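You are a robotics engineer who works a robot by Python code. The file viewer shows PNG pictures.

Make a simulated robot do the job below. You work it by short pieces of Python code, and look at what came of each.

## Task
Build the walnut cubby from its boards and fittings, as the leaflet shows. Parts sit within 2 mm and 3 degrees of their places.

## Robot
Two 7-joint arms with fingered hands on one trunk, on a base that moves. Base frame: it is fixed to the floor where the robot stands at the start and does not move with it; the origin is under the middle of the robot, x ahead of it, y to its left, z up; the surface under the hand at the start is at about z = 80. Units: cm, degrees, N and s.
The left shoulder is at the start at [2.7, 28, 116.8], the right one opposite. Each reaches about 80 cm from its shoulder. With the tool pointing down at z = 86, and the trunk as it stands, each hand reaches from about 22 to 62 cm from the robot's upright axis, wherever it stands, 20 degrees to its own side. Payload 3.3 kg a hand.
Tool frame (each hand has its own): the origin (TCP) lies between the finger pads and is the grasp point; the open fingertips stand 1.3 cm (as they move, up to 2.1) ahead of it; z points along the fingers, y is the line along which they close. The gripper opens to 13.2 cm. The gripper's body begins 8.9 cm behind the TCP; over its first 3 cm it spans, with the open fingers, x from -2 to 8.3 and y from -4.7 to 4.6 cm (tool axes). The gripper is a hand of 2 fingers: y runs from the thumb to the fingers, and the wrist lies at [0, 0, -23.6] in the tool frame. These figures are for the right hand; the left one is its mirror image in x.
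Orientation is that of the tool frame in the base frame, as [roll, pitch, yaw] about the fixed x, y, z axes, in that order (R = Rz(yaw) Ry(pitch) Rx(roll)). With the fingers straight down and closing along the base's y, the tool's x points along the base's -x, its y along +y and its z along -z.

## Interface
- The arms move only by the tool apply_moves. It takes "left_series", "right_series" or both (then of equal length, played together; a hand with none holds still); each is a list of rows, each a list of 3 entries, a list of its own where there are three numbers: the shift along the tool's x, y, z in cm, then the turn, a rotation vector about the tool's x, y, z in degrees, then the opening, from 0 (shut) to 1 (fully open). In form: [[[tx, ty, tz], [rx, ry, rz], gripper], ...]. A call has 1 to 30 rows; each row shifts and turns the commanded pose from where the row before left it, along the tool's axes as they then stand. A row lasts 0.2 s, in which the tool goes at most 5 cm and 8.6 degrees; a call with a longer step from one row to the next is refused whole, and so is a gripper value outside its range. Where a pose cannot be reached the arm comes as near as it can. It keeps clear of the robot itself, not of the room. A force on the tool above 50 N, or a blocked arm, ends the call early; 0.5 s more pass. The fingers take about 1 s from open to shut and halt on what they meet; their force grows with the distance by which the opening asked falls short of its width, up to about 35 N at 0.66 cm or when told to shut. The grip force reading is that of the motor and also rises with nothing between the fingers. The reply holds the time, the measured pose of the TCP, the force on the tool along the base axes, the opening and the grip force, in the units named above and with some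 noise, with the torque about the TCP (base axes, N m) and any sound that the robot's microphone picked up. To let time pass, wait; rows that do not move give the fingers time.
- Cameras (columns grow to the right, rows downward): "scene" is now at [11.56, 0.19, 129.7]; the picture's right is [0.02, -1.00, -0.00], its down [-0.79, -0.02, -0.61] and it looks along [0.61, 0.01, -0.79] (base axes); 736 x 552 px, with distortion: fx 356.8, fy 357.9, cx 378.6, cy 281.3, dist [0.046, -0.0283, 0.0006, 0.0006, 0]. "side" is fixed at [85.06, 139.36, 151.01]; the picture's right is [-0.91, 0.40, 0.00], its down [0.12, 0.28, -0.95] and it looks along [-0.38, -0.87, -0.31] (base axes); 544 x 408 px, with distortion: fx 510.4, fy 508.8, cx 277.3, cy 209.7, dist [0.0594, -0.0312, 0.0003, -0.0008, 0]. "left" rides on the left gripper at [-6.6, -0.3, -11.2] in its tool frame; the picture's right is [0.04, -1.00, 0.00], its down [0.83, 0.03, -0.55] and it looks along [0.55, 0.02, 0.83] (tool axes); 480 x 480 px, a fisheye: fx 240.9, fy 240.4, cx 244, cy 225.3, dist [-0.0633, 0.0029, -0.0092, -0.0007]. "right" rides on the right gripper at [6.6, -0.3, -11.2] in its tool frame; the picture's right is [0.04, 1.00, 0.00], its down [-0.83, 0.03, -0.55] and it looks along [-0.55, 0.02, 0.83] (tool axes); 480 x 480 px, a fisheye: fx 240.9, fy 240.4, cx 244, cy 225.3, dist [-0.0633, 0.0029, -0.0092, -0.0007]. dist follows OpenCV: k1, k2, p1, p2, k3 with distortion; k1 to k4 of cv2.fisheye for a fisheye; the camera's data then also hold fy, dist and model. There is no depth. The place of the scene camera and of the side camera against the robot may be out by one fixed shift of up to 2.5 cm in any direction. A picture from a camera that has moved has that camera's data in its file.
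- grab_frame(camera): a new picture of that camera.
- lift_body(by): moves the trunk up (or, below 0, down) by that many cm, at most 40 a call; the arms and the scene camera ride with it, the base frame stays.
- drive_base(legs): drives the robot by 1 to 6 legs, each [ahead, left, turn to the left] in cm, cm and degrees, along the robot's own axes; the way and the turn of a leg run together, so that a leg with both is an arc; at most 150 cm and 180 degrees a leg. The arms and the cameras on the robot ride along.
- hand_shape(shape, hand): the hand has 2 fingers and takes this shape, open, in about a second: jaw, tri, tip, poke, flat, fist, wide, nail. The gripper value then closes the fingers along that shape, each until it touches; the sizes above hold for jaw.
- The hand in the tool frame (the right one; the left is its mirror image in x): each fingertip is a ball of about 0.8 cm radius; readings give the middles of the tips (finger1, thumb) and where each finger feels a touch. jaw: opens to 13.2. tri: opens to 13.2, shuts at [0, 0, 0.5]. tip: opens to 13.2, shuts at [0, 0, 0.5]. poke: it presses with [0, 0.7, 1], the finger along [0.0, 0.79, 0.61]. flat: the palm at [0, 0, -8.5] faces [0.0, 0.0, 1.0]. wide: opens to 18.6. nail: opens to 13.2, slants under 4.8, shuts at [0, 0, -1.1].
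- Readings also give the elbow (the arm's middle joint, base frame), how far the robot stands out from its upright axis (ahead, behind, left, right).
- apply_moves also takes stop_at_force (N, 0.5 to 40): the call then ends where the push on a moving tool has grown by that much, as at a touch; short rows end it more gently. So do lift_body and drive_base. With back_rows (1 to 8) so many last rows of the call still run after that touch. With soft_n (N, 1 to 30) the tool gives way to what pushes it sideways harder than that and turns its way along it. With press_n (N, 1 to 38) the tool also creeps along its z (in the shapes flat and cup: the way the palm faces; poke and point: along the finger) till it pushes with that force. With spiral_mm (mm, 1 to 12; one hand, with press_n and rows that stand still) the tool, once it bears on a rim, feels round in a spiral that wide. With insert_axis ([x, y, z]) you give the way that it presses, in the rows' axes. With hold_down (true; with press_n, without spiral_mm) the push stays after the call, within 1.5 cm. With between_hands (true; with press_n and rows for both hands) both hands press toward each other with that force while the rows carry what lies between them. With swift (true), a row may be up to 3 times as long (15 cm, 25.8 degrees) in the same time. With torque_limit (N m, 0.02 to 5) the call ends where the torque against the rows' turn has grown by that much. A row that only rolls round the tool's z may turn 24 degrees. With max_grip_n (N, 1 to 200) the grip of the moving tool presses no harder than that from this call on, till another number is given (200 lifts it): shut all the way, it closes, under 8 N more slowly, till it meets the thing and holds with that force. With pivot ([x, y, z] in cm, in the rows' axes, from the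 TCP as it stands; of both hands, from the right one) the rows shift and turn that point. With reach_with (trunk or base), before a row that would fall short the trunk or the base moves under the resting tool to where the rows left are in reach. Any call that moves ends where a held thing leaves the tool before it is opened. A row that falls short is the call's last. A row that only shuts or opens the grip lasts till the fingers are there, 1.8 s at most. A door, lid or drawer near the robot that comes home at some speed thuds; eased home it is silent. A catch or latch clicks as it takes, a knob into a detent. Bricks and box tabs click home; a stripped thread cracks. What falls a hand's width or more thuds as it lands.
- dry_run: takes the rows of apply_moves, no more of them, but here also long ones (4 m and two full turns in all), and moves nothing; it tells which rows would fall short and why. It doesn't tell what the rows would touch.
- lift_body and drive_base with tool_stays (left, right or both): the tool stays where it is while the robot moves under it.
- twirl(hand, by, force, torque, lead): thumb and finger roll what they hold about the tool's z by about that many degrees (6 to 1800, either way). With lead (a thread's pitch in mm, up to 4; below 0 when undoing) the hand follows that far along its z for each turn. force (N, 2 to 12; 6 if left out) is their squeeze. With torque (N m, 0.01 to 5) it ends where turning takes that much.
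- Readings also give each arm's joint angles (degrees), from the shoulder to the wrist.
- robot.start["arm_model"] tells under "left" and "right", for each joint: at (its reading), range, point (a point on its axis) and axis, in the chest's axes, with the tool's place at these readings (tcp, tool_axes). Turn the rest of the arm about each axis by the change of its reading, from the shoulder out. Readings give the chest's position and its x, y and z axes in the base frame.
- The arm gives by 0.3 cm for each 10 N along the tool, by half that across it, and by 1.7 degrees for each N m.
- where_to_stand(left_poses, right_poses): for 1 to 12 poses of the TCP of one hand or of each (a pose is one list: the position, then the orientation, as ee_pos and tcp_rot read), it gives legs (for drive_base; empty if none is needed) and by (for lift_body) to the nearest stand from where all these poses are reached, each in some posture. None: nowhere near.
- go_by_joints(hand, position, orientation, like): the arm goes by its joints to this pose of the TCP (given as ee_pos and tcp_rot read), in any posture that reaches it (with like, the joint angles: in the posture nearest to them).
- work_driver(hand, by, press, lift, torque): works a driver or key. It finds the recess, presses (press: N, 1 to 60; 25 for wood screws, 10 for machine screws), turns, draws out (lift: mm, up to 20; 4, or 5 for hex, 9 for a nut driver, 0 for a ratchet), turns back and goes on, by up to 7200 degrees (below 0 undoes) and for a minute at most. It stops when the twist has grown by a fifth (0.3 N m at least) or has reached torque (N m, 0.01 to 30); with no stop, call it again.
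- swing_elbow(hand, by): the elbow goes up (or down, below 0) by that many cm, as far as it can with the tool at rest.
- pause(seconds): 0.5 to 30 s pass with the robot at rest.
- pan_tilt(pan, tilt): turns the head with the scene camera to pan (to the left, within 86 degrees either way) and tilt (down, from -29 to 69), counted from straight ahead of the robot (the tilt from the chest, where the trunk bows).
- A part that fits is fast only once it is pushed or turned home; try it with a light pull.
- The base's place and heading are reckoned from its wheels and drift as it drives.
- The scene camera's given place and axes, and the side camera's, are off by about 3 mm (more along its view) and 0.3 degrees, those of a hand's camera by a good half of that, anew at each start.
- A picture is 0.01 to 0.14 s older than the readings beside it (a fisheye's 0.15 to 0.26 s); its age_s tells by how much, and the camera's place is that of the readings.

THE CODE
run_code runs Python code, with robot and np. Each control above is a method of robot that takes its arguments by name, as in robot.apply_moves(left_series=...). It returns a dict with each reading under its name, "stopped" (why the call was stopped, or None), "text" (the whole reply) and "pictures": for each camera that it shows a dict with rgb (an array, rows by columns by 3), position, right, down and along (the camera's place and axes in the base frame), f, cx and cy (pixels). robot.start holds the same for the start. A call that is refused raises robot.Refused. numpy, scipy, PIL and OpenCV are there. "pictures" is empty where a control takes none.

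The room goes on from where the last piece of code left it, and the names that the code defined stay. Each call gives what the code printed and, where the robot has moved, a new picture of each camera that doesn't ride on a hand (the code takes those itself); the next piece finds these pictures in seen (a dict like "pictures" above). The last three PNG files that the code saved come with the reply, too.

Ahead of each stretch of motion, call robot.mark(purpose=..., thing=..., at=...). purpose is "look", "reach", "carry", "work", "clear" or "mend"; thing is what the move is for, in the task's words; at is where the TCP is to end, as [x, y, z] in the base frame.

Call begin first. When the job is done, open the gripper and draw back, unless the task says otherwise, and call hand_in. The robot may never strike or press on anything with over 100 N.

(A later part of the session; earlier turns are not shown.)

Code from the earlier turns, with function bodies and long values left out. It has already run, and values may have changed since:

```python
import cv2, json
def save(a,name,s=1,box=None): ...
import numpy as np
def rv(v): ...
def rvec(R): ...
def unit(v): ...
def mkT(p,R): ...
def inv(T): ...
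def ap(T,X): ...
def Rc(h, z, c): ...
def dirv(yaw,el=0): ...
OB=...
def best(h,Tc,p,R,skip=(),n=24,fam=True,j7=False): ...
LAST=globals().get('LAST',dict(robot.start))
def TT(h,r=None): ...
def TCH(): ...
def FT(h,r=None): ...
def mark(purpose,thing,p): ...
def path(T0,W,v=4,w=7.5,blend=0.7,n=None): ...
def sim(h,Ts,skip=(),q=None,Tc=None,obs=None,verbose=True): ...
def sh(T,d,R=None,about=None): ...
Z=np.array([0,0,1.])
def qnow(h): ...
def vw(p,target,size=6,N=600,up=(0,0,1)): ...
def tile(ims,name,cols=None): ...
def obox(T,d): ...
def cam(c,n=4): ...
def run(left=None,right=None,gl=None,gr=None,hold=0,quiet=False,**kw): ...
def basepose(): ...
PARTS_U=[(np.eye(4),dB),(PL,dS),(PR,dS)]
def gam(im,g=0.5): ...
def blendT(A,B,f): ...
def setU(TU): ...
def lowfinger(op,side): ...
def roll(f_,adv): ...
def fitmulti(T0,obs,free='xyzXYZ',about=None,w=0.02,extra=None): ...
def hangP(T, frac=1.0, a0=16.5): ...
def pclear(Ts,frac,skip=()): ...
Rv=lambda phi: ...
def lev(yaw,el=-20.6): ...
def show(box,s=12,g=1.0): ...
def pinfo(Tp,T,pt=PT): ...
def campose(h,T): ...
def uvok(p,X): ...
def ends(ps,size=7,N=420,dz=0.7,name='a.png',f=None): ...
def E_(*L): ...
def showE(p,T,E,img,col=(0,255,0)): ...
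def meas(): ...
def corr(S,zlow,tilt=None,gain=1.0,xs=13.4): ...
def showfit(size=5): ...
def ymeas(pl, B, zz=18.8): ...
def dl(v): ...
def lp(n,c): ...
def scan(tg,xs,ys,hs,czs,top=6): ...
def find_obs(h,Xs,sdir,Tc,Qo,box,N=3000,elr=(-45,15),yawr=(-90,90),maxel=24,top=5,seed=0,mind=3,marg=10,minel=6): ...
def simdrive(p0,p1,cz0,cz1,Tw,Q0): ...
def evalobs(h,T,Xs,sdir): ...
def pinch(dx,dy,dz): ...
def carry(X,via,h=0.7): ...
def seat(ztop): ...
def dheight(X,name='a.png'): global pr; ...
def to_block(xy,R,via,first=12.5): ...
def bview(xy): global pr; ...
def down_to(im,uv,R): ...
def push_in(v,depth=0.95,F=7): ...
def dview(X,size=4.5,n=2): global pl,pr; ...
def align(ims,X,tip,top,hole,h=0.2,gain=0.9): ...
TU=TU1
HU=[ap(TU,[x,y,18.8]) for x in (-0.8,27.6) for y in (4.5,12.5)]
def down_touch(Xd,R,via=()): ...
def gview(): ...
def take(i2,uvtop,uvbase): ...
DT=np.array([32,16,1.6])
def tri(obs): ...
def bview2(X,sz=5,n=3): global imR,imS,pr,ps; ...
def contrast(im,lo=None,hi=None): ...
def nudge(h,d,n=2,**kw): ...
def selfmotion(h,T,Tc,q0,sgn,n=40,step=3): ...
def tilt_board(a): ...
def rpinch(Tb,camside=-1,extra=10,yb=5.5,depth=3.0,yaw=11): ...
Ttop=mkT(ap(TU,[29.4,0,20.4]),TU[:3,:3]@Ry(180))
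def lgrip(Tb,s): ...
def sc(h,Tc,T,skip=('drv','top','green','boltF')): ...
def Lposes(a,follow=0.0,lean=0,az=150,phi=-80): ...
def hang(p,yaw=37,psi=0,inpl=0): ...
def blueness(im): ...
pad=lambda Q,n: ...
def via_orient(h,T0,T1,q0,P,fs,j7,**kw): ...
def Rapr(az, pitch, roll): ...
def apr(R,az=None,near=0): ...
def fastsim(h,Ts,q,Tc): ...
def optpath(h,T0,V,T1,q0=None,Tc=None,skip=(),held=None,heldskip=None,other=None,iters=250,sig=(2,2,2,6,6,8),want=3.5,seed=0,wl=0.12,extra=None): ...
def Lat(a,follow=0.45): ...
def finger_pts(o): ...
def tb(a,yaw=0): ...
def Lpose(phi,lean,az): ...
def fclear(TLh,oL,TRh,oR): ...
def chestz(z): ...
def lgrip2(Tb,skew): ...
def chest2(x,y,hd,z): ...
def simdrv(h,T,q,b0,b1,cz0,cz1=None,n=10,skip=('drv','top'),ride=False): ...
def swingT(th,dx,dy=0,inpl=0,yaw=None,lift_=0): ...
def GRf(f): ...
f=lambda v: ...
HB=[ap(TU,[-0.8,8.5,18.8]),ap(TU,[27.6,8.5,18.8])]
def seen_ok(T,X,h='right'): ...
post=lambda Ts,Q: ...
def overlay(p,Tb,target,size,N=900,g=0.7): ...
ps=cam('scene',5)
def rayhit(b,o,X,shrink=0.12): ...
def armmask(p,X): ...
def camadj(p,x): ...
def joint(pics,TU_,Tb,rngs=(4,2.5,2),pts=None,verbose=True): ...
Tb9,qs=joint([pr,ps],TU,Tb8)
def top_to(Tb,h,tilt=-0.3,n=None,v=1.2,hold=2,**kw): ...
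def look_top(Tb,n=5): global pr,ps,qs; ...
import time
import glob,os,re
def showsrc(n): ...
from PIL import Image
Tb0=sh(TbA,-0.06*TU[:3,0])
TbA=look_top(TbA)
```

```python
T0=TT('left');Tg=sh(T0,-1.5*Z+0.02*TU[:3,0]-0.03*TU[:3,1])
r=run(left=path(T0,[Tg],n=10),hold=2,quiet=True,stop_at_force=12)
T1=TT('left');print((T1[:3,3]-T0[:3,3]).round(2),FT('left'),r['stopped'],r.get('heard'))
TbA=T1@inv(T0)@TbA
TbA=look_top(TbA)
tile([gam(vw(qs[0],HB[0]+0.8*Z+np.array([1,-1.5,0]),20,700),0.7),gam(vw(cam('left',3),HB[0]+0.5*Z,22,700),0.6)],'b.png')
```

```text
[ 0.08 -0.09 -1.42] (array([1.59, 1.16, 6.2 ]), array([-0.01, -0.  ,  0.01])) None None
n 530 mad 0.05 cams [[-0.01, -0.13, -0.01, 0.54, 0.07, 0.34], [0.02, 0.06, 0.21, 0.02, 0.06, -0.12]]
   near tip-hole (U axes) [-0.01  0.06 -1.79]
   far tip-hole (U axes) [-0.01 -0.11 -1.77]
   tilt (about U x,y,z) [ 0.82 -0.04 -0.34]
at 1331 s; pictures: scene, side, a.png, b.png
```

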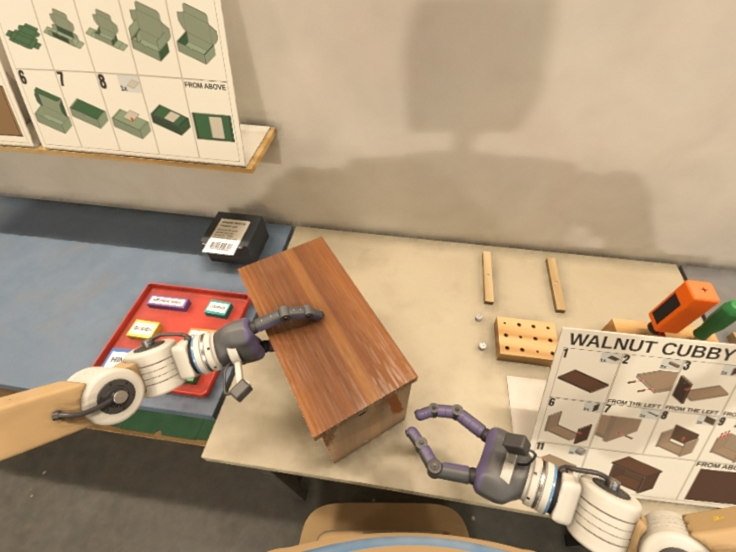

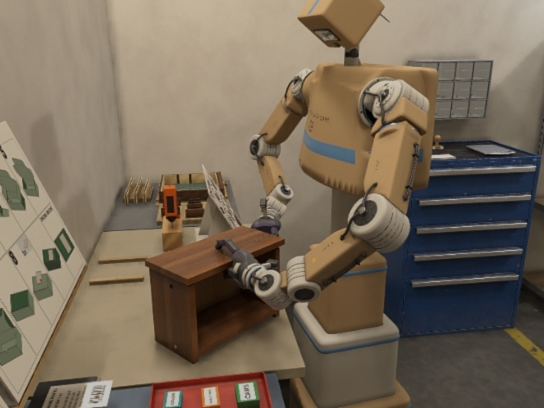

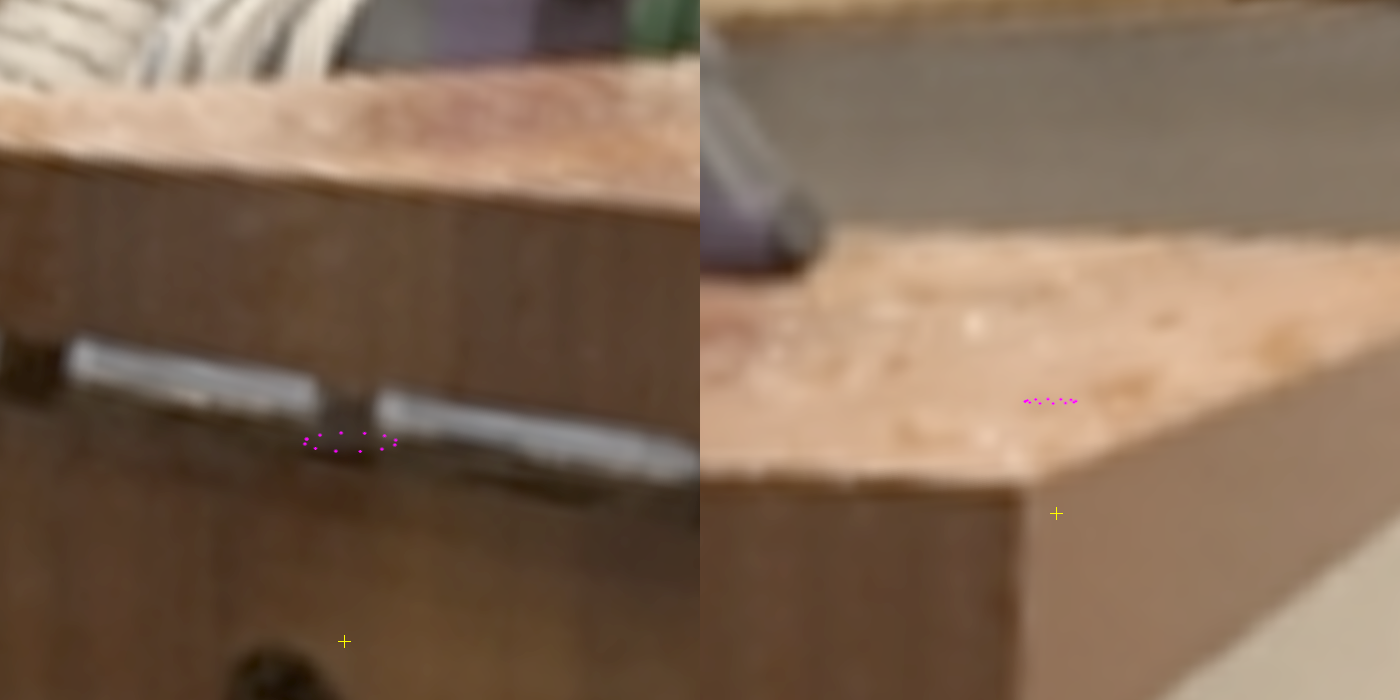

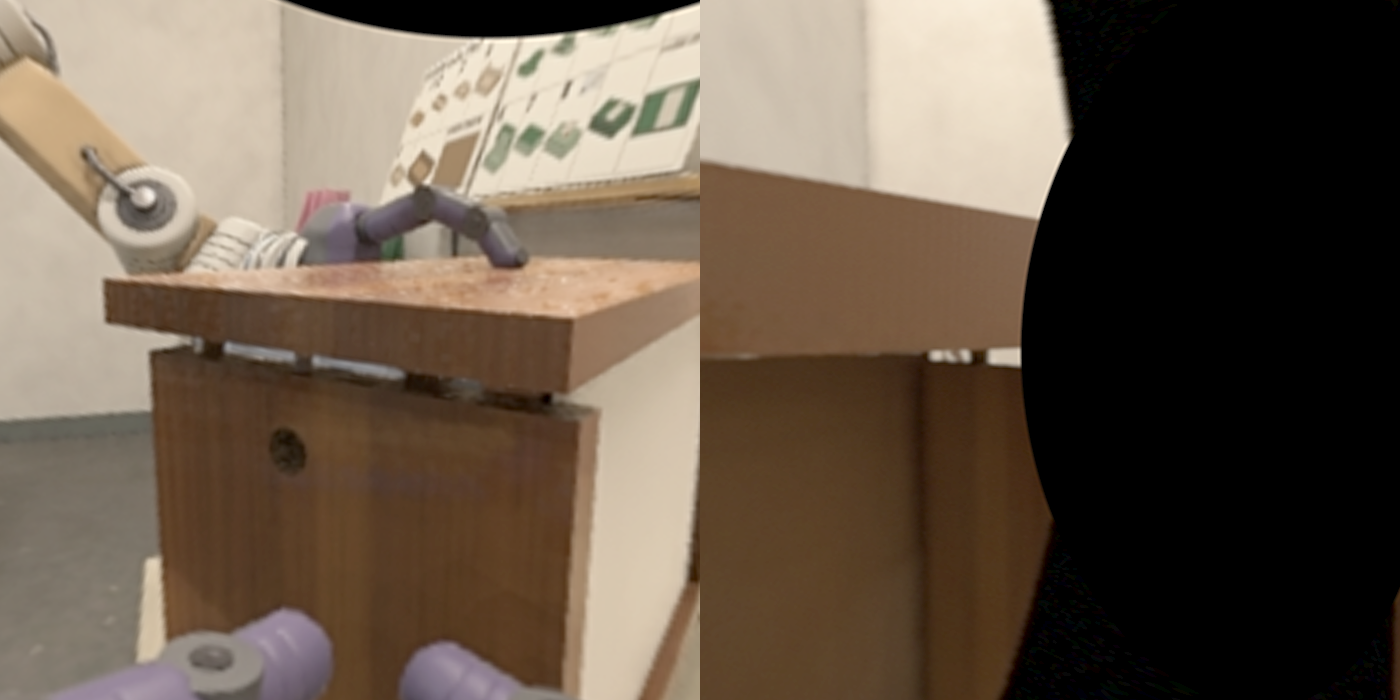

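```python
print('TCP in U',ap(inv(TU),TT('left')[:3,3]).round(2))
print('HU',[ap(inv(TU),h).round(2) for h in HU] if not isinstance(HU,dict) else HU)
for nm,X in (('near',-0.8),('far',27.6)):
    for y in (2.5,13.5):
        P=ap(TU,[X,y,18.8]);n=TbA[:3,2];print(nm,y,'gap',round(float((ap(TbA,[16,8,1.6])-P)@(-n)),2))
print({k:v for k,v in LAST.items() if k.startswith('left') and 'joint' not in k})
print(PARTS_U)
for n in ['chest2','sc','optpath','goalq','jway','via_orient','simdrv','fclear','finger_pts','heldclear','armarm','Rc','Rapr','Rv','apr']: showsrc(n)
```

```text
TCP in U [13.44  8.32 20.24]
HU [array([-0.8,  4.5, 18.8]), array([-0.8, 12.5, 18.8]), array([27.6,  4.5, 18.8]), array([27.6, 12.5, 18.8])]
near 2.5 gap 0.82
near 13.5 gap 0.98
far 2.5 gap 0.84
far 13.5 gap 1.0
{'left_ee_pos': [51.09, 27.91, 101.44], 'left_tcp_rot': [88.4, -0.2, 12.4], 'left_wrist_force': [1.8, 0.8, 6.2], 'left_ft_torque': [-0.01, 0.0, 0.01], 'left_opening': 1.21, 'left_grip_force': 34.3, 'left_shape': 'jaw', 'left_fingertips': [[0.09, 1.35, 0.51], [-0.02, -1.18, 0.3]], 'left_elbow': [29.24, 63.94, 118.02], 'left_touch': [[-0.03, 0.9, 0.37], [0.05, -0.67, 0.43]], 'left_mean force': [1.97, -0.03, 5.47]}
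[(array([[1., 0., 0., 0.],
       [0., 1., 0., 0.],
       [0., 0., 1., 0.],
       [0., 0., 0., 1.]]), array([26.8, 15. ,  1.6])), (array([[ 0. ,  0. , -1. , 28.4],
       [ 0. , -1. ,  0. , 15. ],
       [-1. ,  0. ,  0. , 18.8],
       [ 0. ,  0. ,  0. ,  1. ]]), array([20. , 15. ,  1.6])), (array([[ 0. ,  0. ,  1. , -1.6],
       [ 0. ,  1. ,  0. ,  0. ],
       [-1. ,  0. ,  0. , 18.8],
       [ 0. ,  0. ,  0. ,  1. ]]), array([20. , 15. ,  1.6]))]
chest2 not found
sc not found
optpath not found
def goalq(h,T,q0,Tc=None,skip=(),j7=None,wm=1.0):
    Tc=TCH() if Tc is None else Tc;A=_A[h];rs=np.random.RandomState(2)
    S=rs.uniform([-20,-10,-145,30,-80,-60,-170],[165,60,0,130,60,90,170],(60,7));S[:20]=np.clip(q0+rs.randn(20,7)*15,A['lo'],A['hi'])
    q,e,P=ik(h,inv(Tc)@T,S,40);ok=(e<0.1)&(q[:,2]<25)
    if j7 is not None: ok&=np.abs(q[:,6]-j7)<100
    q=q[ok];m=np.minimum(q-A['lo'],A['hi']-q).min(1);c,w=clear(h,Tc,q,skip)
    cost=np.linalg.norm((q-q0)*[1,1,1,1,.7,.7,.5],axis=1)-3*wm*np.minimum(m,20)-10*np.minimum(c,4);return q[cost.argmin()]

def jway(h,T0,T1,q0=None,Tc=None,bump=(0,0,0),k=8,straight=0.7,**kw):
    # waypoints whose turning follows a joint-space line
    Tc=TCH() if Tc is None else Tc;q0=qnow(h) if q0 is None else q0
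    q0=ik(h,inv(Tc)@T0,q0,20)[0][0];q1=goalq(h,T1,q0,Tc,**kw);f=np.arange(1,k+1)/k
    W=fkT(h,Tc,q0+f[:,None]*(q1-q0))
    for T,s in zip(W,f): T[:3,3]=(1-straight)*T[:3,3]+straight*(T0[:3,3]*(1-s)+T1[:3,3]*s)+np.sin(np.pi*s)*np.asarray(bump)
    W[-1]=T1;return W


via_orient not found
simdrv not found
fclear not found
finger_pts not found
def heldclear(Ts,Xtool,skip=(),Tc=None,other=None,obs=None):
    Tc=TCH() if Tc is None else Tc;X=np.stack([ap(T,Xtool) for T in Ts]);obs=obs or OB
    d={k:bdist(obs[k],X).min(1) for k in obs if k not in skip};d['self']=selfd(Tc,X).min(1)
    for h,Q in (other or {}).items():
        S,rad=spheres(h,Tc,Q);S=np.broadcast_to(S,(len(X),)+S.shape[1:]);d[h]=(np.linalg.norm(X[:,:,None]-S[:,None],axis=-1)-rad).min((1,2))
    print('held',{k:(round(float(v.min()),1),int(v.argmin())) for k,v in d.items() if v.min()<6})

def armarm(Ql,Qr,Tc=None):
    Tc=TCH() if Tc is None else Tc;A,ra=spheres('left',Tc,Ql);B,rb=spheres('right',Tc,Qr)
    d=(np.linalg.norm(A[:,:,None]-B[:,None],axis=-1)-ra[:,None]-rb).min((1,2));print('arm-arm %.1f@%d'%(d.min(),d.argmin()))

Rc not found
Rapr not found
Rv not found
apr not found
at 1331 s; pictures: none, as the robot has not moved
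```

```python
mark('work','top board',TT('left')[:3,3]-0.8*Z)
T0=TT('left');Tg=sh(T0,-0.9*Z)
r=run(left=path(T0,[Tg],n=9),hold=2,quiet=True,stop_at_force=20)
T1=TT('left');print((T1[:3,3]-T0[:3,3]).round(2),FT('left'),r['stopped'],r.get('heard'))
TbA=look_top(TbA)
def gaps(Tb):
    print('gaps',[[round(float((ap(Tb,[16,8,1.6])-ap(TU,[X,y,18.8]))@(-Tb[:3,2])),2) for y in (4.5,12.5)] for X in (-0.8,27.6)])
gaps(TbA)
tile([gam(vw(qs[0],HB[0]+0.8*Z+np.array([1,-1.5,0]),20,700),0.7),gam(vw(cam('left',3),ap(TU,[25,8,18]),25,700),0.6)],'b.png')
```

```text
[ 0.06 -0.1  -0.23] (array([-0.12,  2.02, 15.7 ]), array([-0.15, -0.05,  0.01])) None None
n 530 mad 0.06 cams [[-0.02, -0.11, -0.01, 0.44, -0.03, 0.27], [-0.01, 0.06, 0.19, 0.04, 0.05, -0.17]]
   near tip-hole (U axes) [-0.03  0.07 -1.9 ]
   far tip-hole (U axes) [-0.03 -0.11 -1.88]
   tilt (about U x,y,z) [ 0.79 -0.05 -0.36]
gaps [[0.74, 0.85], [0.77, 0.88]]
at 1334 s; pictures: scene, side, a.png, b.png
```

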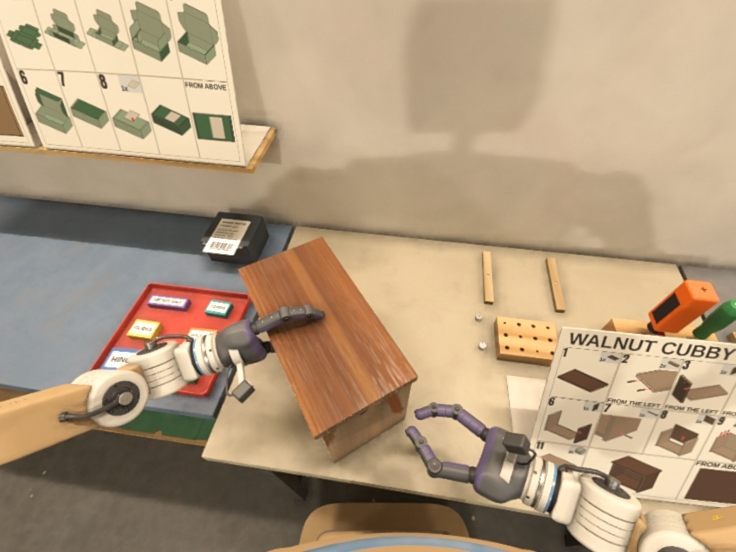

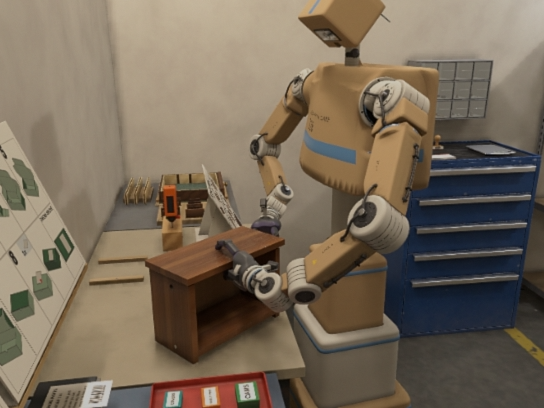

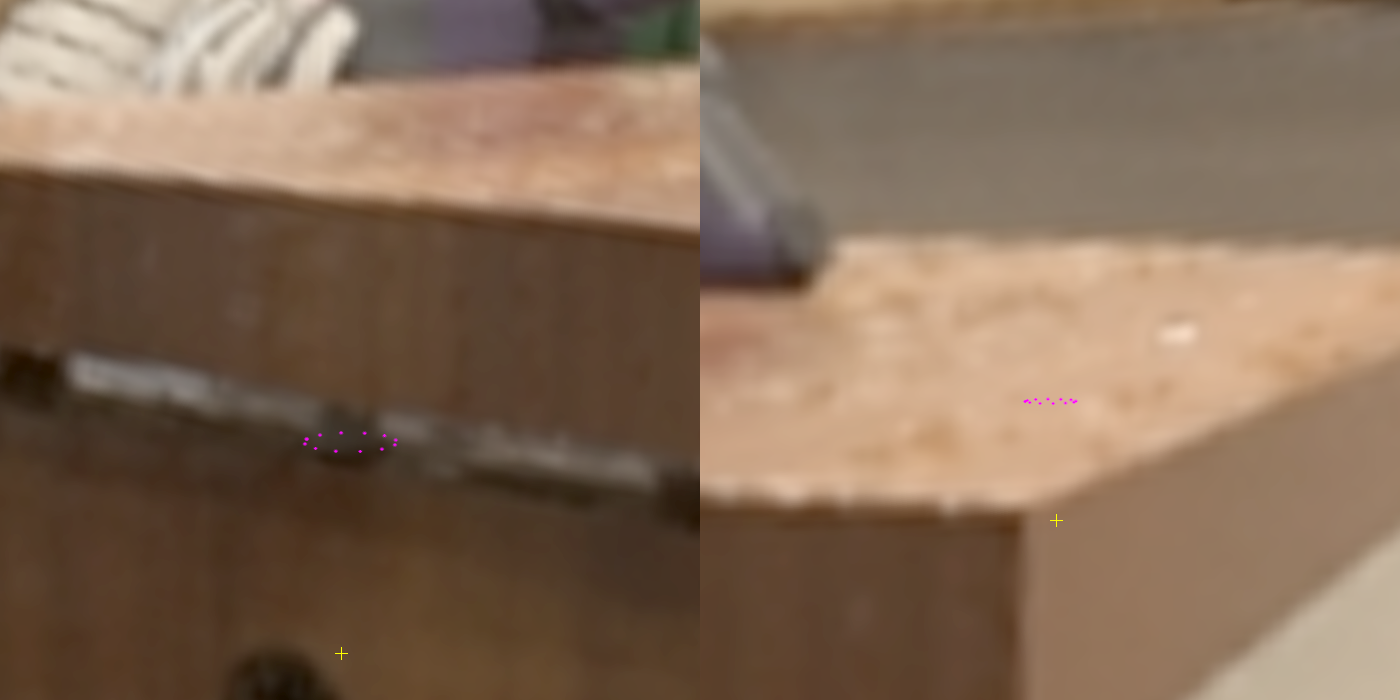

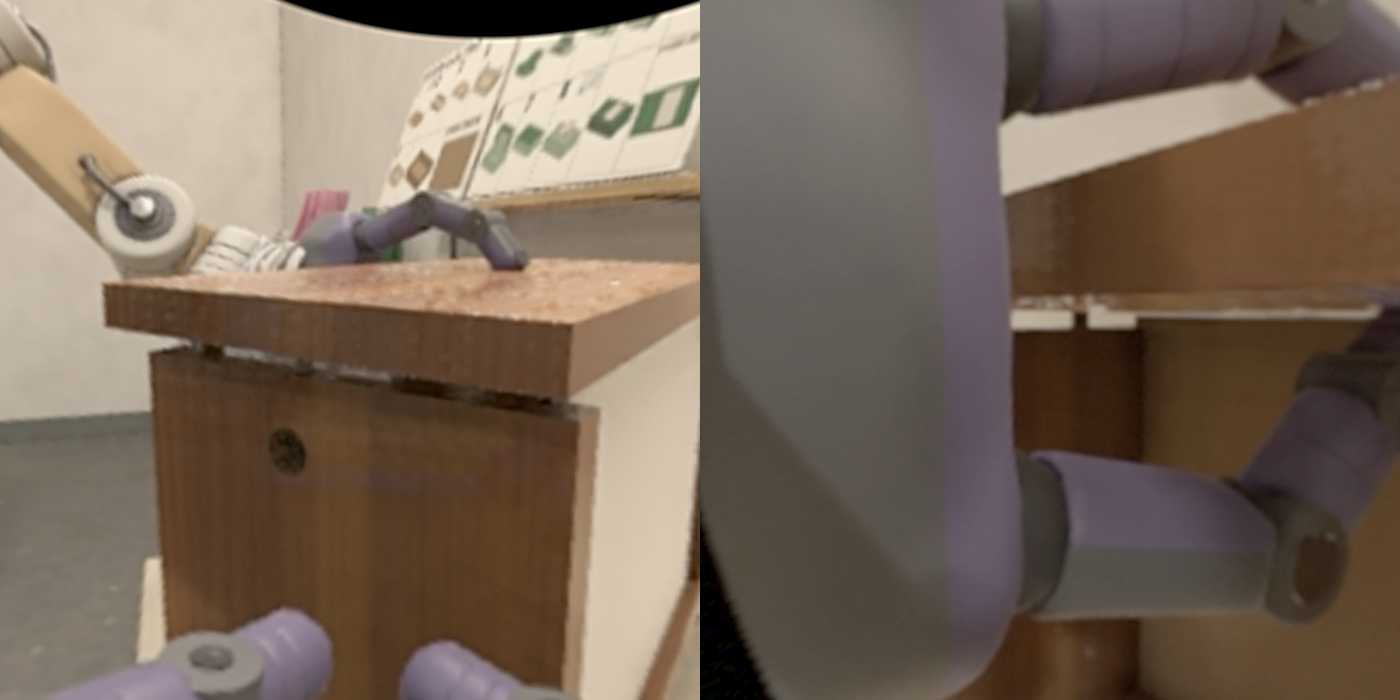

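```python
OB['topf']=obox(Ttop,DT)
print(list(OB))
print('qL',qnow('left'),'qR',qnow('right'));print(TCH().round(2), basepose())
Tc=TCH();D=np.array([0,0,-1.])
CT=ap(Ttop,[16,8,0]);print('centre of top',CT)
PF=HB[1]+2.9*Z;PN=HB[0]+2.9*Z
for az in (37,82,127,172,217,262,307,352):
    print(az,'L far',best('left',Tc,PF,Rc('left',D,dirv(az,0)),skip=('topf','Ul'),j7=True)[:2],'\n    R near',best('right',Tc,PN,Rc('right',D,dirv(az,0)),skip=('topf','Ur'),j7=True)[:2])
```

```text
<lambda> (phi)
['leaf', 'sup1', 'sup2', 'wall', 'table', 'table2', 'drv', 'green', 'holder', 'block', 'tray', 'sup1b', 'printer', 'Ub', 'Ul', 'Ur', 'cam1', 'cam2', 'Uback', 'topf']
qL [ 32.   40.5 -79.6  71.3  12.5  48.9  47.5] qR [  28.6   38.6 -113.7   96.    43.5   11.7  134. ]
[[  0.99  -0.1    0.     4.76]
 [  0.1    0.99   0.    22.15]
 [ -0.    -0.     1.   137.62]
 [  0.     0.     0.     1.  ]] (np.float64(4.83251259832928), np.float64(22.237945311852013), np.float64(6.004656114523681))
centre of top [ 43.9   37.67 101.6 ]
37 L far (np.float64(12.340701083559994), array([  58.52,  -10.66,  -16.32,   39.2 ,   46.84, -101.61,   92.34])) 
    R near (np.float64(1.6934652444759628), array([  95.18,  -21.31, -107.17,   80.64,  -71.91,    7.85, -108.6 ]))
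82 L far (np.float64(10.458652700471603), array([  53.6 ,   -8.14,  -12.57,   49.65,   21.73, -104.54,  158.93])) 
    R near (np.float64(1.3042370951673377), array([  96.79,  -21.7 , -109.06,   81.34,  -69.51,    9.46, -152.38]))
127 L far (np.float64(2.4051317313908953), array([  91.24,   -8.49, -144.59,   26.52,  -59.13,   47.78,  -10.64])) 
    R near (np.float64(2.644945338522181), array([  89.57,  -20.36, -100.42,   78.  ,  -79.84,    1.77,  157.49]))
172 L far (np.float64(2.2808655912211577), array([  90.55,   -9.06, -144.72,   24.6 ,  -60.16,   48.35,   33.06])) 
    R near (np.float64(2.711809148389264), array([ 88.99, -20.29, -99.71,  77.73, -80.63,   1.1 , 112.13]))
217 L far (np.float64(2.337107501091282), array([  91.7 ,   -8.13, -144.66,   27.8 ,  -58.33,   47.51,   80.32])) 
    R near (np.float64(2.6923987410851815), array([ 89.21, -20.31, -99.98,  77.86, -80.33,   1.36,  67.29]))
262 L far (np.float64(2.147745885139045), array([  90.18,   -9.38, -144.85,   23.57,  -60.66,   48.7 ,  122.4 ])) 
    R near (np.float64(2.7513688494483013), array([ 88.77, -20.25, -99.43,  77.65, -80.94,   0.83,  22.  ]))
307 L far (np.float64(2.262326586864816), array([  90.38,   -9.2 , -144.74,   24.12,  -60.43,   48.48,  167.71])) 
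    R near (np.float64(2.5613701119557533), array([  90.37,  -20.44, -101.4 ,   78.43,  -78.74,    2.68,  -21.96]))
352 L far (np.float64(2.4219794634692278), array([  90.88,   -8.77, -144.58,   25.52,  -59.74,   48.02, -146.39])) 
    R near (np.float64(2.684950612882311), array([  89.41,  -20.32, -100.23,   77.96,  -80.06,    1.59,  -67.59]))
at 1334 s; pictures: none, as the robot has not moved
```

```python
def leanR(h,lean,laz,caz):
    # tool z leans by `lean` deg, its tip pointing toward azimuth laz; camera toward caz
    z=unit(np.cos(np.radians(lean))*D+np.sin(np.radians(lean))*dirv(laz,0));return Rc(h,z,dirv(caz,0))
TL0=TT('left');TR0=TT('right');qL0=qnow('left');qR0=qnow('right')
TLw=sh(TL0,-12*TL0[:3,2]+0.4*Z)
for lean,laz in ((0,0),(10,-20),(15,-20),(15,-50),(20,-20),(20,-50)):
  for caz in (217,180):
    T1=mkT(PF+1*Z,leanR('left',lean,laz,caz))
    W=[TLw,mkT(TLw[:3,3]*0.6+T1[:3,3]*0.4+7*Z,TL0[:3,:3]@rv(0.5*rvec(TL0[:3,:3].T@T1[:3,:3]))),sh(T1,3*Z),T1]
    print(lean,laz,caz,end=' ');_=sim('left',path(TL0,W),skip=('topf','Ul','Ur','Uback'))
for lean,laz in ((10,60),(15,60),(20,60),(15,90),(20,90)):
  for caz in (68,20):
    T1=mkT(PN+1*Z,leanR('right',lean,laz,caz))
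    W=[mkT(TR0[:3,3]+[0,-2,9],TR0[:3,:3]@rv(0.5*rvec(TR0[:3,:3].T@T1[:3,:3]))),sh(T1,3*Z),T1]
    print(lean,laz,caz,end=' ');_=sim('right',path(TR0,W),skip=('topf','Ul','Ur','Uback'))
```

```text
0 0 217 sim left n 18 err 0.0@16 clear 11.8 tray@0 margin 3 j3@17 qend [  91.  -10. -144.   23.  -63.   49.   75.]
0 0 180 sim left n 18 err 0.0@15 clear 11.8 tray@0 margin 3 j3@17 qend [  92.   -9. -144.   24.  -62.   48.   39.]
10 -20 217 sim left n 17 err 0.0@15 clear 11.8 tray@0 margin 11 j5@15 qend [ 89.  13. -98.  53. -73.   2.  72.]
10 -20 180 sim left n 18 err 0.0@15 clear 11.8 tray@0 margin 17 j5@15 qend [  93.   12. -110.   57.  -66.   10.   42.]
15 -20 217 sim left n 17 err 0.0@13 clear 11.8 tray@0 margin 13 j5@15 qend [ 86.  20. -94.  65. -70.  -6.  76.]
15 -20 180 sim left n 17 err 0.0@14 clear 11.8 tray@0 margin 20 j5@15 qend [  91.   19. -105.   67.  -63.    1.   44.]
15 -50 217 sim left n 16 err 0.0@14 clear 11.8 tray@0 margin 16 j5@14 qend [ 88.  19. -97.  56. -68.   7.  70.]
15 -50 180 sim left n 17 err 0.0@14 clear 11.8 tray@0 margin 23 j5@15 qend [  92.   18. -109.   59.  -60.   14.   40.]
20 -20 217 sim left n 16 err 0.0@13 clear 11.8 tray@0 margin 17 j5@14 qend [ 84.  25. -90.  74. -67. -12.  78.]
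20 -20 180 sim left n 17 err 0.0@4 clear 11.8 tray@0 margin 23 j5@15 qend [  89.   25. -101.   76.  -60.   -7.   46.]
20 -50 217 sim left n 15 err 0.0@13 clear 11.8 tray@0 margin 20 j5@13 qend [ 85.  25. -94.  63. -64.   5.  71.]
20 -50 180 sim left n 16 err 0.0@13 clear 11.8 tray@0 margin 27 j5@14 qend [  90.   24. -105.   66.  -57.   10.   41.]
10 60 68 sim right n 12 err 18.5@11 clear -4.3 self@9 margin 1 j2@5 qend [  86.  -22. -117.   19.  -83.   32.  171.]
10 60 20 sim right n 13 err 2.5@10 clear -6.3 self@12 margin 1 j3@5 qend [  13.  -18.  -46.  105.   -4. -114.  128.]
15 60 68 sim right n 12 err 8.7@10 clear -3.5 self@8 margin 1 j3@5 qend [ 34.   2. -53. 102. -83. -57. 171.]
15 60 20 sim right n 13 err 1.3@6 clear -7.1 self@11 margin 1 j3@6 qend [  13.  -17.  -48.  108.    0. -114.  127.]
20 60 68 sim right n 11 err 7.3@9 clear -3.1 self@7 margin 1 j3@5 qend [ 29.   2. -51. 108. -83. -64. 171.]
20 60 20 sim right n 12 err 1.8@6 clear -5.6 self@7 margin 1 j3@5 qend [  24.   -7.  -66.  111.   39. -112.  111.]
15 90 68 sim right n 12 err 8.4@9 clear 2.2 self@2 margin 1 j5@5 qend [ 62.  -2. -67.  73. -83. -17. 171.]
15 90 20 sim right n 13 err 2.5@6 clear -8.5 self@10 margin 1 j2@5 qend [  10.  -22.  -38.  106.   -1. -114.  119.]
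20 90 68 sim right n 11 err 7.3@8 clear 2.3 self@2 margin 1 j5@5 qend [ 46.   5. -54.  92. -83. -32. 171.]
20 90 20 sim right n 13 err 4.3@7 clear -8.6 self@10 margin 1 j2@5 qend [   8.  -22.  -37.  109.    4. -114.  112.]
at 1334 s; pictures: none, as the robot has not moved
```

```python
pics={k:v for k,v in globals().items() if isinstance(v,dict) and 'rgb' in v and 'position' in v}
for k,v in pics.items(): print(k,v.get('name'),v['rgb'].shape,np.round(v['position'],1),np.round(v['along'],2))
print([(f,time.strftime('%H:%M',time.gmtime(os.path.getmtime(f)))) for f in sorted(glob.glob('*.png'),key=os.path.getmtime)][:80])
print({k:(np.round(v[0],1).tolist() if False else None) for k,v in OB.items()} and OB['leaf'],OB['cam1'],OB['cam2'])
```

```text
28.4 128.4] [ 0.55  0.27 -0.79]
R8 right (480, 480, 3) [ 39.5  14.  103.2] [-0.03  1.   -0.01]
S8 scene (552, 736, 3) [ 14.   28.2 128.7] [ 0.55  0.27 -0.79]
D8 side (408, 544, 3) [ 52.5 155.3 151.5] [-0.19 -0.93 -0.31]
S9 scene (552, 736, 3) [ 14.   28.2 128.7] [ 0.55  0.27 -0.79]
L9 left (480, 480, 3) [42.1 47.7 96.6] [-0.23  0.03 -0.97]
R9 right (480, 480, 3) [ 39.5  14.  103.2] [-0.03  1.   -0.01]
D9 side (408, 544, 3) [ 52.5 155.3 151.5] [-0.19 -0.93 -0.31]
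R10 right (480, 480, 3) [43.8 27.6 98.3] [ 0.3   0.46 -0.84]
L10 left (480, 480, 3) [25.9 45.7 91.3] [ 1.   -0.01  0.03]
S10 scene (552, 736, 3) [ 13.9  28.5 128.6] [ 0.55  0.27 -0.79]
R11 right (480, 480, 3) [43.4 27.3 94.6] [ 0.3   0.47 -0.83]
L11 left (480, 480, 3) [25.9 45.7 91.3] [ 1.   -0.01  0.03]
R12 right (480, 480, 3) [ 43.7  27.5 100.1] [ 0.29  0.47 -0.83]
L12 left (480, 480, 3) [27.6 44.3 88.4] [ 1.   -0.02  0.02]
L13 left (480, 480, 3) [38.3 36.8 88.3] [ 1.   -0.02  0.02]
R13 right (480, 480, 3) [ 43.7  27.4 100. ] [ 0.29  0.47 -0.83]
S13 scene (552, 736, 3) [ 14.   28.4 128.6] [ 0.55  0.27 -0.79]
L14 left (480, 480, 3) [38.4 36.6 88.2] [ 1.   -0.02  0.03]
R14 right (480, 480, 3) [43.7 27.4 99.9] [ 0.29  0.47 -0.83]
S14 scene (552, 736, 3) [ 14.   28.4 128.6] [ 0.55  0.27 -0.79]
L15 left (480, 480, 3) [38.4 36.6 88.2] [ 1.   -0.02  0.03]
R15 right (480, 480, 3) [ 40.1  22.6 113. ] [ 0.29  0.47 -0.83]
S15 scene (552, 736, 3) [ 14.   28.4 128.6] [ 0.55  0.27 -0.79]
D15 side (408, 544, 3) [ 52.5 155.3 151.5] [-0.19 -0.93 -0.31]
R16 right (480, 480, 3) [ 40.1  22.6 113. ] [ 0.29  0.47 -0.83]
S17 scene (552, 736, 3) [ 12.4  30.9 128.6] [ 0.47  0.39 -0.79]
R18 right (480, 480, 3) [52.2 47.  97.9] [-0.54 -0.12 -0.83]
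R19 right (480, 480, 3) [37.6 32.2 98.4] [ 0.37  0.41 -0.83]
S19 scene (552, 736, 3) [ 12.4  30.9 128.3] [ 0.47  0.39 -0.79]
S20 scene (552, 736, 3) [ 12.8  24.8 141.2] [ 0.52  0.03 -0.85]
R20 right (480, 480, 3) [ 38.8  23.3 111.3] [ 0.47  0.31 -0.83]
L20 left (480, 480, 3) [ 36.1  58.4 100.8] [ 0.82 -0.19  0.55]
D20 side (408, 544, 3) [ 52.5 155.3 151.5] [-0.19 -0.93 -0.31]
S0w scene (552, 736, 3) [ 11.5   4.2 128.6] [ 0.59  0.15 -0.79]
S1w scene (552, 736, 3) [ 11.3  -2.3 129.2] [ 0.6  -0.3  -0.74]
L0w left (480, 480, 3) [ 41.3  28.9 121.9] [-0.55 -0.1  -0.83]
R0w right (480, 480, 3) [ 33.5 -11.4 124.4] [ 0.53  0.14 -0.83]
sd side (408, 544, 3) [ 54.  154.6 151.5] [-0.2  -0.93 -0.31]
R21 right (480, 480, 3) [ 57.7  -2.6 100.2] [-0.42  0.38 -0.82]
S21 scene (552, 736, 3) [ 12.9  24.4 141.4] [ 0.52  0.03 -0.85]
R22 right (480, 480, 3) [57.7 -2.7 95.7] [-0.42  0.38 -0.82]
R23 right (480, 480, 3) [57.8 -2.6 95.7] [-0.42  0.38 -0.83]
R24 right (480, 480, 3) [57.7 -2.8 98.9] [-0.42  0.38 -0.83]
S24 scene (552, 736, 3) [ 12.8  24.4 141.4] [ 0.52  0.03 -0.85]
R25 right (480, 480, 3) [ 57.2  -2.1 115.4] [-0.4   0.4  -0.83]
S25 scene (552, 736, 3) [ 12.8  24.4 141.4] [ 0.52  0.03 -0.85]
S26 scene (552, 736, 3) [ 12.8  24.4 141.4] [ 0.52  0.03 -0.85]
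D26 side (408, 544, 3) [ 52.5 155.3 151.5] [-0.19 -0.93 -0.31]
R26 right (480, 480, 3) [ 57.2  -2.1 115.4] [-0.4   0.4  -0.83]
ps scene (552, 736, 3) [ 14.9  24.8 150.4] [ 0.61  0.07 -0.79]
R27 right (480, 480, 3) [60.5 -2.6 97.4] [-0.41  0.38 -0.83]
R28 right (480, 480, 3) [60.5 -2.9 95.9] [-0.41  0.38 -0.83]
R29 right (480, 480, 3) [60.5 -2.9 95.9] [-0.41  0.38 -0.83]
R30 right (480, 480, 3) [ 60.4  -2.7 101. ] [-0.41  0.38 -0.83]
S30 scene (552, 736, 3) [ 12.9  24.4 141.5] [ 0.52  0.03 -0.85]
D30 side (408, 544, 3) [ 52.5 155.3 151.5] [-0.19 -0.93 -0.31]
R31 right (480, 480, 3) [ 47.4  10.3 120.7] [-0.35  0.44 -0.83]
S31 scene (552, 736, 3) [ 12.8  24.5 141.4] [ 0.52  0.03 -0.85]
R32 right (480, 480, 3) [ 46.9  10.8 120.3] [-0.32  0.4  -0.86]
S32 scene (552, 736, 3) [ 12.8  24.6 141.4] [ 0.52  0.03 -0.85]
R33 right (480, 480, 3) [ 46.9  10.9 119.5] [-0.32  0.4  -0.86]
S33 scene (552, 736, 3) [ 12.8  24.6 141.4] [ 0.52  0.03 -0.85]
R34 right (480, 480, 3) [ 47.   10.9 118.2] [-0.32  0.4  -0.86]
S34 scene (552, 736, 3) [ 12.7  24.6 141.4] [ 0.52  0.03 -0.85]
R35 right (480, 480, 3) [ 47.4  10.3 120.4] [-0.34  0.44 -0.83]
S35 scene (552, 736, 3) [ 12.8  24.5 141.4] [ 0.52  0.03 -0.85]
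R36 right (480, 480, 3) [ 47.4  10.2 118.6] [-0.34  0.45 -0.83]
S36 scene (552, 736, 3) [ 12.6  24.5 141.4] [ 0.52  0.03 -0.85]
R37 right (480, 480, 3) [ 47.2  10.2 121.1] [-0.34  0.44 -0.83]
S37 scene (552, 736, 3) [ 12.8  24.5 141.4] [ 0.52  0.03 -0.85]
im1 None (700, 700, 3) [ 15.3  35.  142.9] [ 0.51 -0.46 -0.73]
im2 None (700, 700, 3) [ 55.1 -12.8  97.2] [ 0.02  0.69 -0.72]
R38 right (480, 480, 3) [ 42.7  16.7 120.7] [-0.35  0.44 -0.83]
S38 scene (552, 736, 3) [ 12.8  24.6 141.4] [ 0.52  0.03 -0.85]
R39 right (480, 480, 3) [ 42.8  16.7 120.1] [-0.35  0.44 -0.83]
S39 scene (552, 736, 3) [ 12.8  24.6 141.4] [ 0.52  0.03 -0.85]
p0 None (552, 736, 3) [ 11.6   0.2 129.7] [ 0.61  0.01 -0.79]
pl left (480, 480, 3) [ 33.   45.9 108.4] [ 0.85 -0.53  0.01]
l left (480, 480, 3) [ 18.1  54.2 112.3] [ 0.6  -0.57 -0.56]
pr right (480, 480, 3) [ 28.   10.9 104. ] [ 0.23  0.7  -0.67]
pS scene (552, 736, 3) [ 12.2  24.6 141.8] [ 0.53  0.03 -0.85]
pD side (408, 544, 3) [ 52.5 155.3 151.5] [-0.19 -0.93 -0.31]
im3 None (500, 500, 3) [ 12.3  24.4 149.1] [ 0.54 -0.02 -0.84]
Sref scene (552, 736, 3) [ 12.5  24.5 149. ] [ 0.52  0.03 -0.85]
Dref side (408, 544, 3) [ 52.5 155.3 151.5] [-0.19 -0.93 -0.31]
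pd side (408, 544, 3) [ 54.  154.6 151.5] [-0.2  -0.93 -0.31]
SA scene (552, 736, 3) [ 12.7  19.5 151.1] [ 0.61 -0.35 -0.71]
RA right (480, 480, 3) [ 64.9  -2.2 123.2] [-0.03 -0.56 -0.83]
DA side (408, 544, 3) [ 54.  154.6 151.5] [-0.2  -0.93 -0.31]
LA left (480, 480, 3) [ 11.8  60.6 115.2] [ 0.6  -0.58 -0.56]
SB scene (552, 736, 3) [ 16.5   5.  158.8] [ 0.62  0.17 -0.77]
RB right (480, 480, 3) [ 68.3  11.6 103.6] [-0.54 -0.76 -0.36]
LB left (480, 480, 3) [19.6 46.9 87. ] [ 0.5  -0.68  0.53]
DB side (408, 544, 3) [ 54.  154.6 151.5] [-0.2  -0.93 -0.31]
imS None (700, 700, 3) [ 16.1  21.8 143.7] [ 0.45 -0.05 -0.89]
SB2 scene (552, 736, 3) [ 13.1  25.9 149.3] [ 0.56  0.1  -0.82]
RB2 right (480, 480, 3) [68.6 11.7 94.7] [-0.53 -0.76 -0.36]
RB3 right (480, 480, 3) [58.   3.7 91.6] [ 0.7   0.37 -0.61]
p_ left (480, 480, 3) [ 33.   45.9 108.4] [ 0.85 -0.53  0.01]
imL None (750, 750, 3) [ 28.4  37.4 108.5] [ 0.89 -0.46  0.03]
imR None (700, 700, 3) [ 63.1 -24.7 110.1] [-0.28  0.04 -0.96]
i1 None (750, 750, 3) [ 12.8  25.7 149.6] [ 0.57  0.41 -0.72]
i3 None (750, 750, 3) [ 12.7  19.5 151.1] [ 0.54  0.45 -0.71]
im0 None (500, 500, 3) [ 33.5 -11.4 124.4] [ 0.67 -0.36 -0.65]
i11 None (900, 900, 3) [25.9 45.7 91.3] [ 0.69 -0.7  -0.18]
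i_s None (900, 900, 3) [ 13.2  25.6 149.1] [ 0.6  -0.23 -0.77]
i12 None (900, 900, 3) [27.6 44.3 88.4] [ 0.69 -0.71 -0.13]
i10 None (900, 900, 3) [68.6 11.7 94.7] [-0.27 -0.52 -0.81]
imU None (1000, 1000, 3) [ 13.3  25.6 149.4] [ 0.57  0.3  -0.76]
imD None (700, 700, 3) [ 54.  154.6 151.5] [ 0.01 -0.94 -0.34]
psd side (408, 544, 3) [ 54.  154.6 151.5] [-0.2  -0.93 -0.31]
psc scene (552, 736, 3) [ 15.4  35.2 143.5] [ 0.52  0.23 -0.82]
pr2 right (480, 480, 3) [ 57.3   6.  101. ] [ 0.84  0.33 -0.43]
p0s scene (552, 736, 3) [ 10.8   4.3 129.4] [ 0.59  0.14 -0.79]
prA right (480, 480, 3) [68.2 15.4 94.7] [-0.22  0.51 -0.83]
p1 right (480, 480, 3) [ 55.7 -12.2  97. ] [ 0.26  0.5  -0.83]
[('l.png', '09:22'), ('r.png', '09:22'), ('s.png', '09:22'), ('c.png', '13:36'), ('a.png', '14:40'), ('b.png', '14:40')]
(array([[  0.86,   0.  ,  -0.52,  17.04],
       [  0.  ,   1.  ,   0.  ,  18.5 ],
       [  0.52,   0.  ,   0.86, -98.26],
       [  0.  ,   0.  ,   0.  ,   1.  ]]), array([ 0.3, 21.2, 15.2])) (array([[  1. ,   0. ,   0. , -60.8],
       [  0. ,   1. ,   0. ,  -6.8],
       [  0. ,   0. ,   1. , -80.6],
       [  0. ,   0. ,   0. ,   1. ]]), array([0.7, 0.7, 0.6])) (array([[  1.  ,   0.  ,   0.  , -52.75],
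       [  0.  ,   1.  ,   0.  ,  -7.3 ],
       [  0.  ,   0.  ,   1.  , -80.6 ],
       [  0.  ,   0.  ,   0.  ,   1.  ]]), array([0.75, 0.8 , 0.6 ]))
at 1334 s; pictures: none, as the robot has not moved
```

```python
C1=np.array([60.8,6.8,81.1]);C2=np.array([52.8,7.3,81.1])
def rank(X,n=8,normal=None):
    out=[]
    for k,v in pics.items():
        if v.get('name') is None: continue
        d=X-v['position'];dist=np.linalg.norm(d)
        if d@v['along']/dist<0.62: continue
        c=1 if normal is None else -(d@normal)/dist
        out.append((v['f']/dist*np.sqrt(max(c,0)),k,round(dist,1),round(c,2)))
    return sorted(out,reverse=True)[:n]
rk1=rank(C1,8,Z);rk2=rank(C2,8,Z);print(rk1);print(rk2)
def lab(im,t):
    im=np.ascontiguousarray(im['rgb'] if isinstance(im,dict) else im).astype(np.uint8);cv2.putText(im,t,(5,18),0,0.6,(255,255,0),1);return im
row=lambda X,rk:np.hstack([lab(vw(pics[k],X,3,280,up=(1,0,0)),k) for _,k,_,_ in rk[:5]])
Image.fromarray(np.vstack([row(C1,rk1),row(C2,rk2)])).save('a.png')
Tl=inv(OB['leaf'][0]);XL=ap(Tl,[0,15,-9]);rkl=rank(XL,8,-Tl[:3,0]);print(XL,rkl)
Image.fromarray(np.hstack([lab(vw(pics[k],XL,20,700),k) for _,k,_,_ in rkl[:2]])).save('b.png')
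```

```text
[(np.float64(20.560205015535786), 'RB3', np.float64(11.3), np.float64(0.93)), (np.float64(13.371030062331041), 'RB2', np.float64(16.4), np.float64(0.83)), (np.float64(12.453329129210035), 'R23', np.float64(17.6), np.float64(0.83)), (np.float64(12.444784550393928), 'R28', np.float64(17.7), np.float64(0.84)), (np.float64(12.444218320891721), 'R29', np.float64(17.7), np.float64(0.84)), (np.float64(12.322639997418388), 'R22', np.float64(17.8), np.float64(0.82)), (np.float64(11.891433998443087), 'R27', np.float64(18.9), np.float64(0.87)), (np.float64(11.008225927832775), 'R24', np.float64(20.4), np.float64(0.87))]
[(np.float64(11.752096203618837), 'R23', np.float64(18.3), np.float64(0.8)), (np.float64(11.666145505495011), 'R22', np.float64(18.4), np.float64(0.8)), (np.float64(10.71989219689407), 'R29', np.float64(19.6), np.float64(0.76)), (np.float64(10.716542610945972), 'R28', np.float64(19.6), np.float64(0.76)), (np.float64(10.556201617244804), 'R24', np.float64(21.0), np.float64(0.85)), (np.float64(10.420526588799339), 'R27', np.float64(20.6), np.float64(0.79)), (np.float64(10.148717641315374), 'R21', np.float64(22.1), np.float64(0.87)), (np.float64(9.412900621169285), 'R30', np.float64(23.5), np.float64(0.84))]
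[31.36 -3.5  85.29] [(np.float64(6.70192067277994), 'S1w', np.float64(48.3), np.float64(0.82)), (np.float64(6.677470562933969), 'S0w', np.float64(48.2), np.float64(0.81)), (np.float64(6.553094566670763), 'p0s', np.float64(49.3), np.float64(0.82)), (np.float64(5.644613763678047), 'S5', np.float64(50.7), np.float64(0.64)), (np.float64(5.644110941675408), 'S2', np.float64(50.7), np.float64(0.64)), (np.float64(5.636889763840197), 'S3', np.float64(50.7), np.float64(0.64)), (np.float64(5.135351552497615), 'S7', np.float64(56.4), np.float64(0.66)), (np.float64(5.135022505599489), 'S6', np.float64(56.4), np.float64(0.66))]
at 1334 s; pictures: a.png, b.png
```

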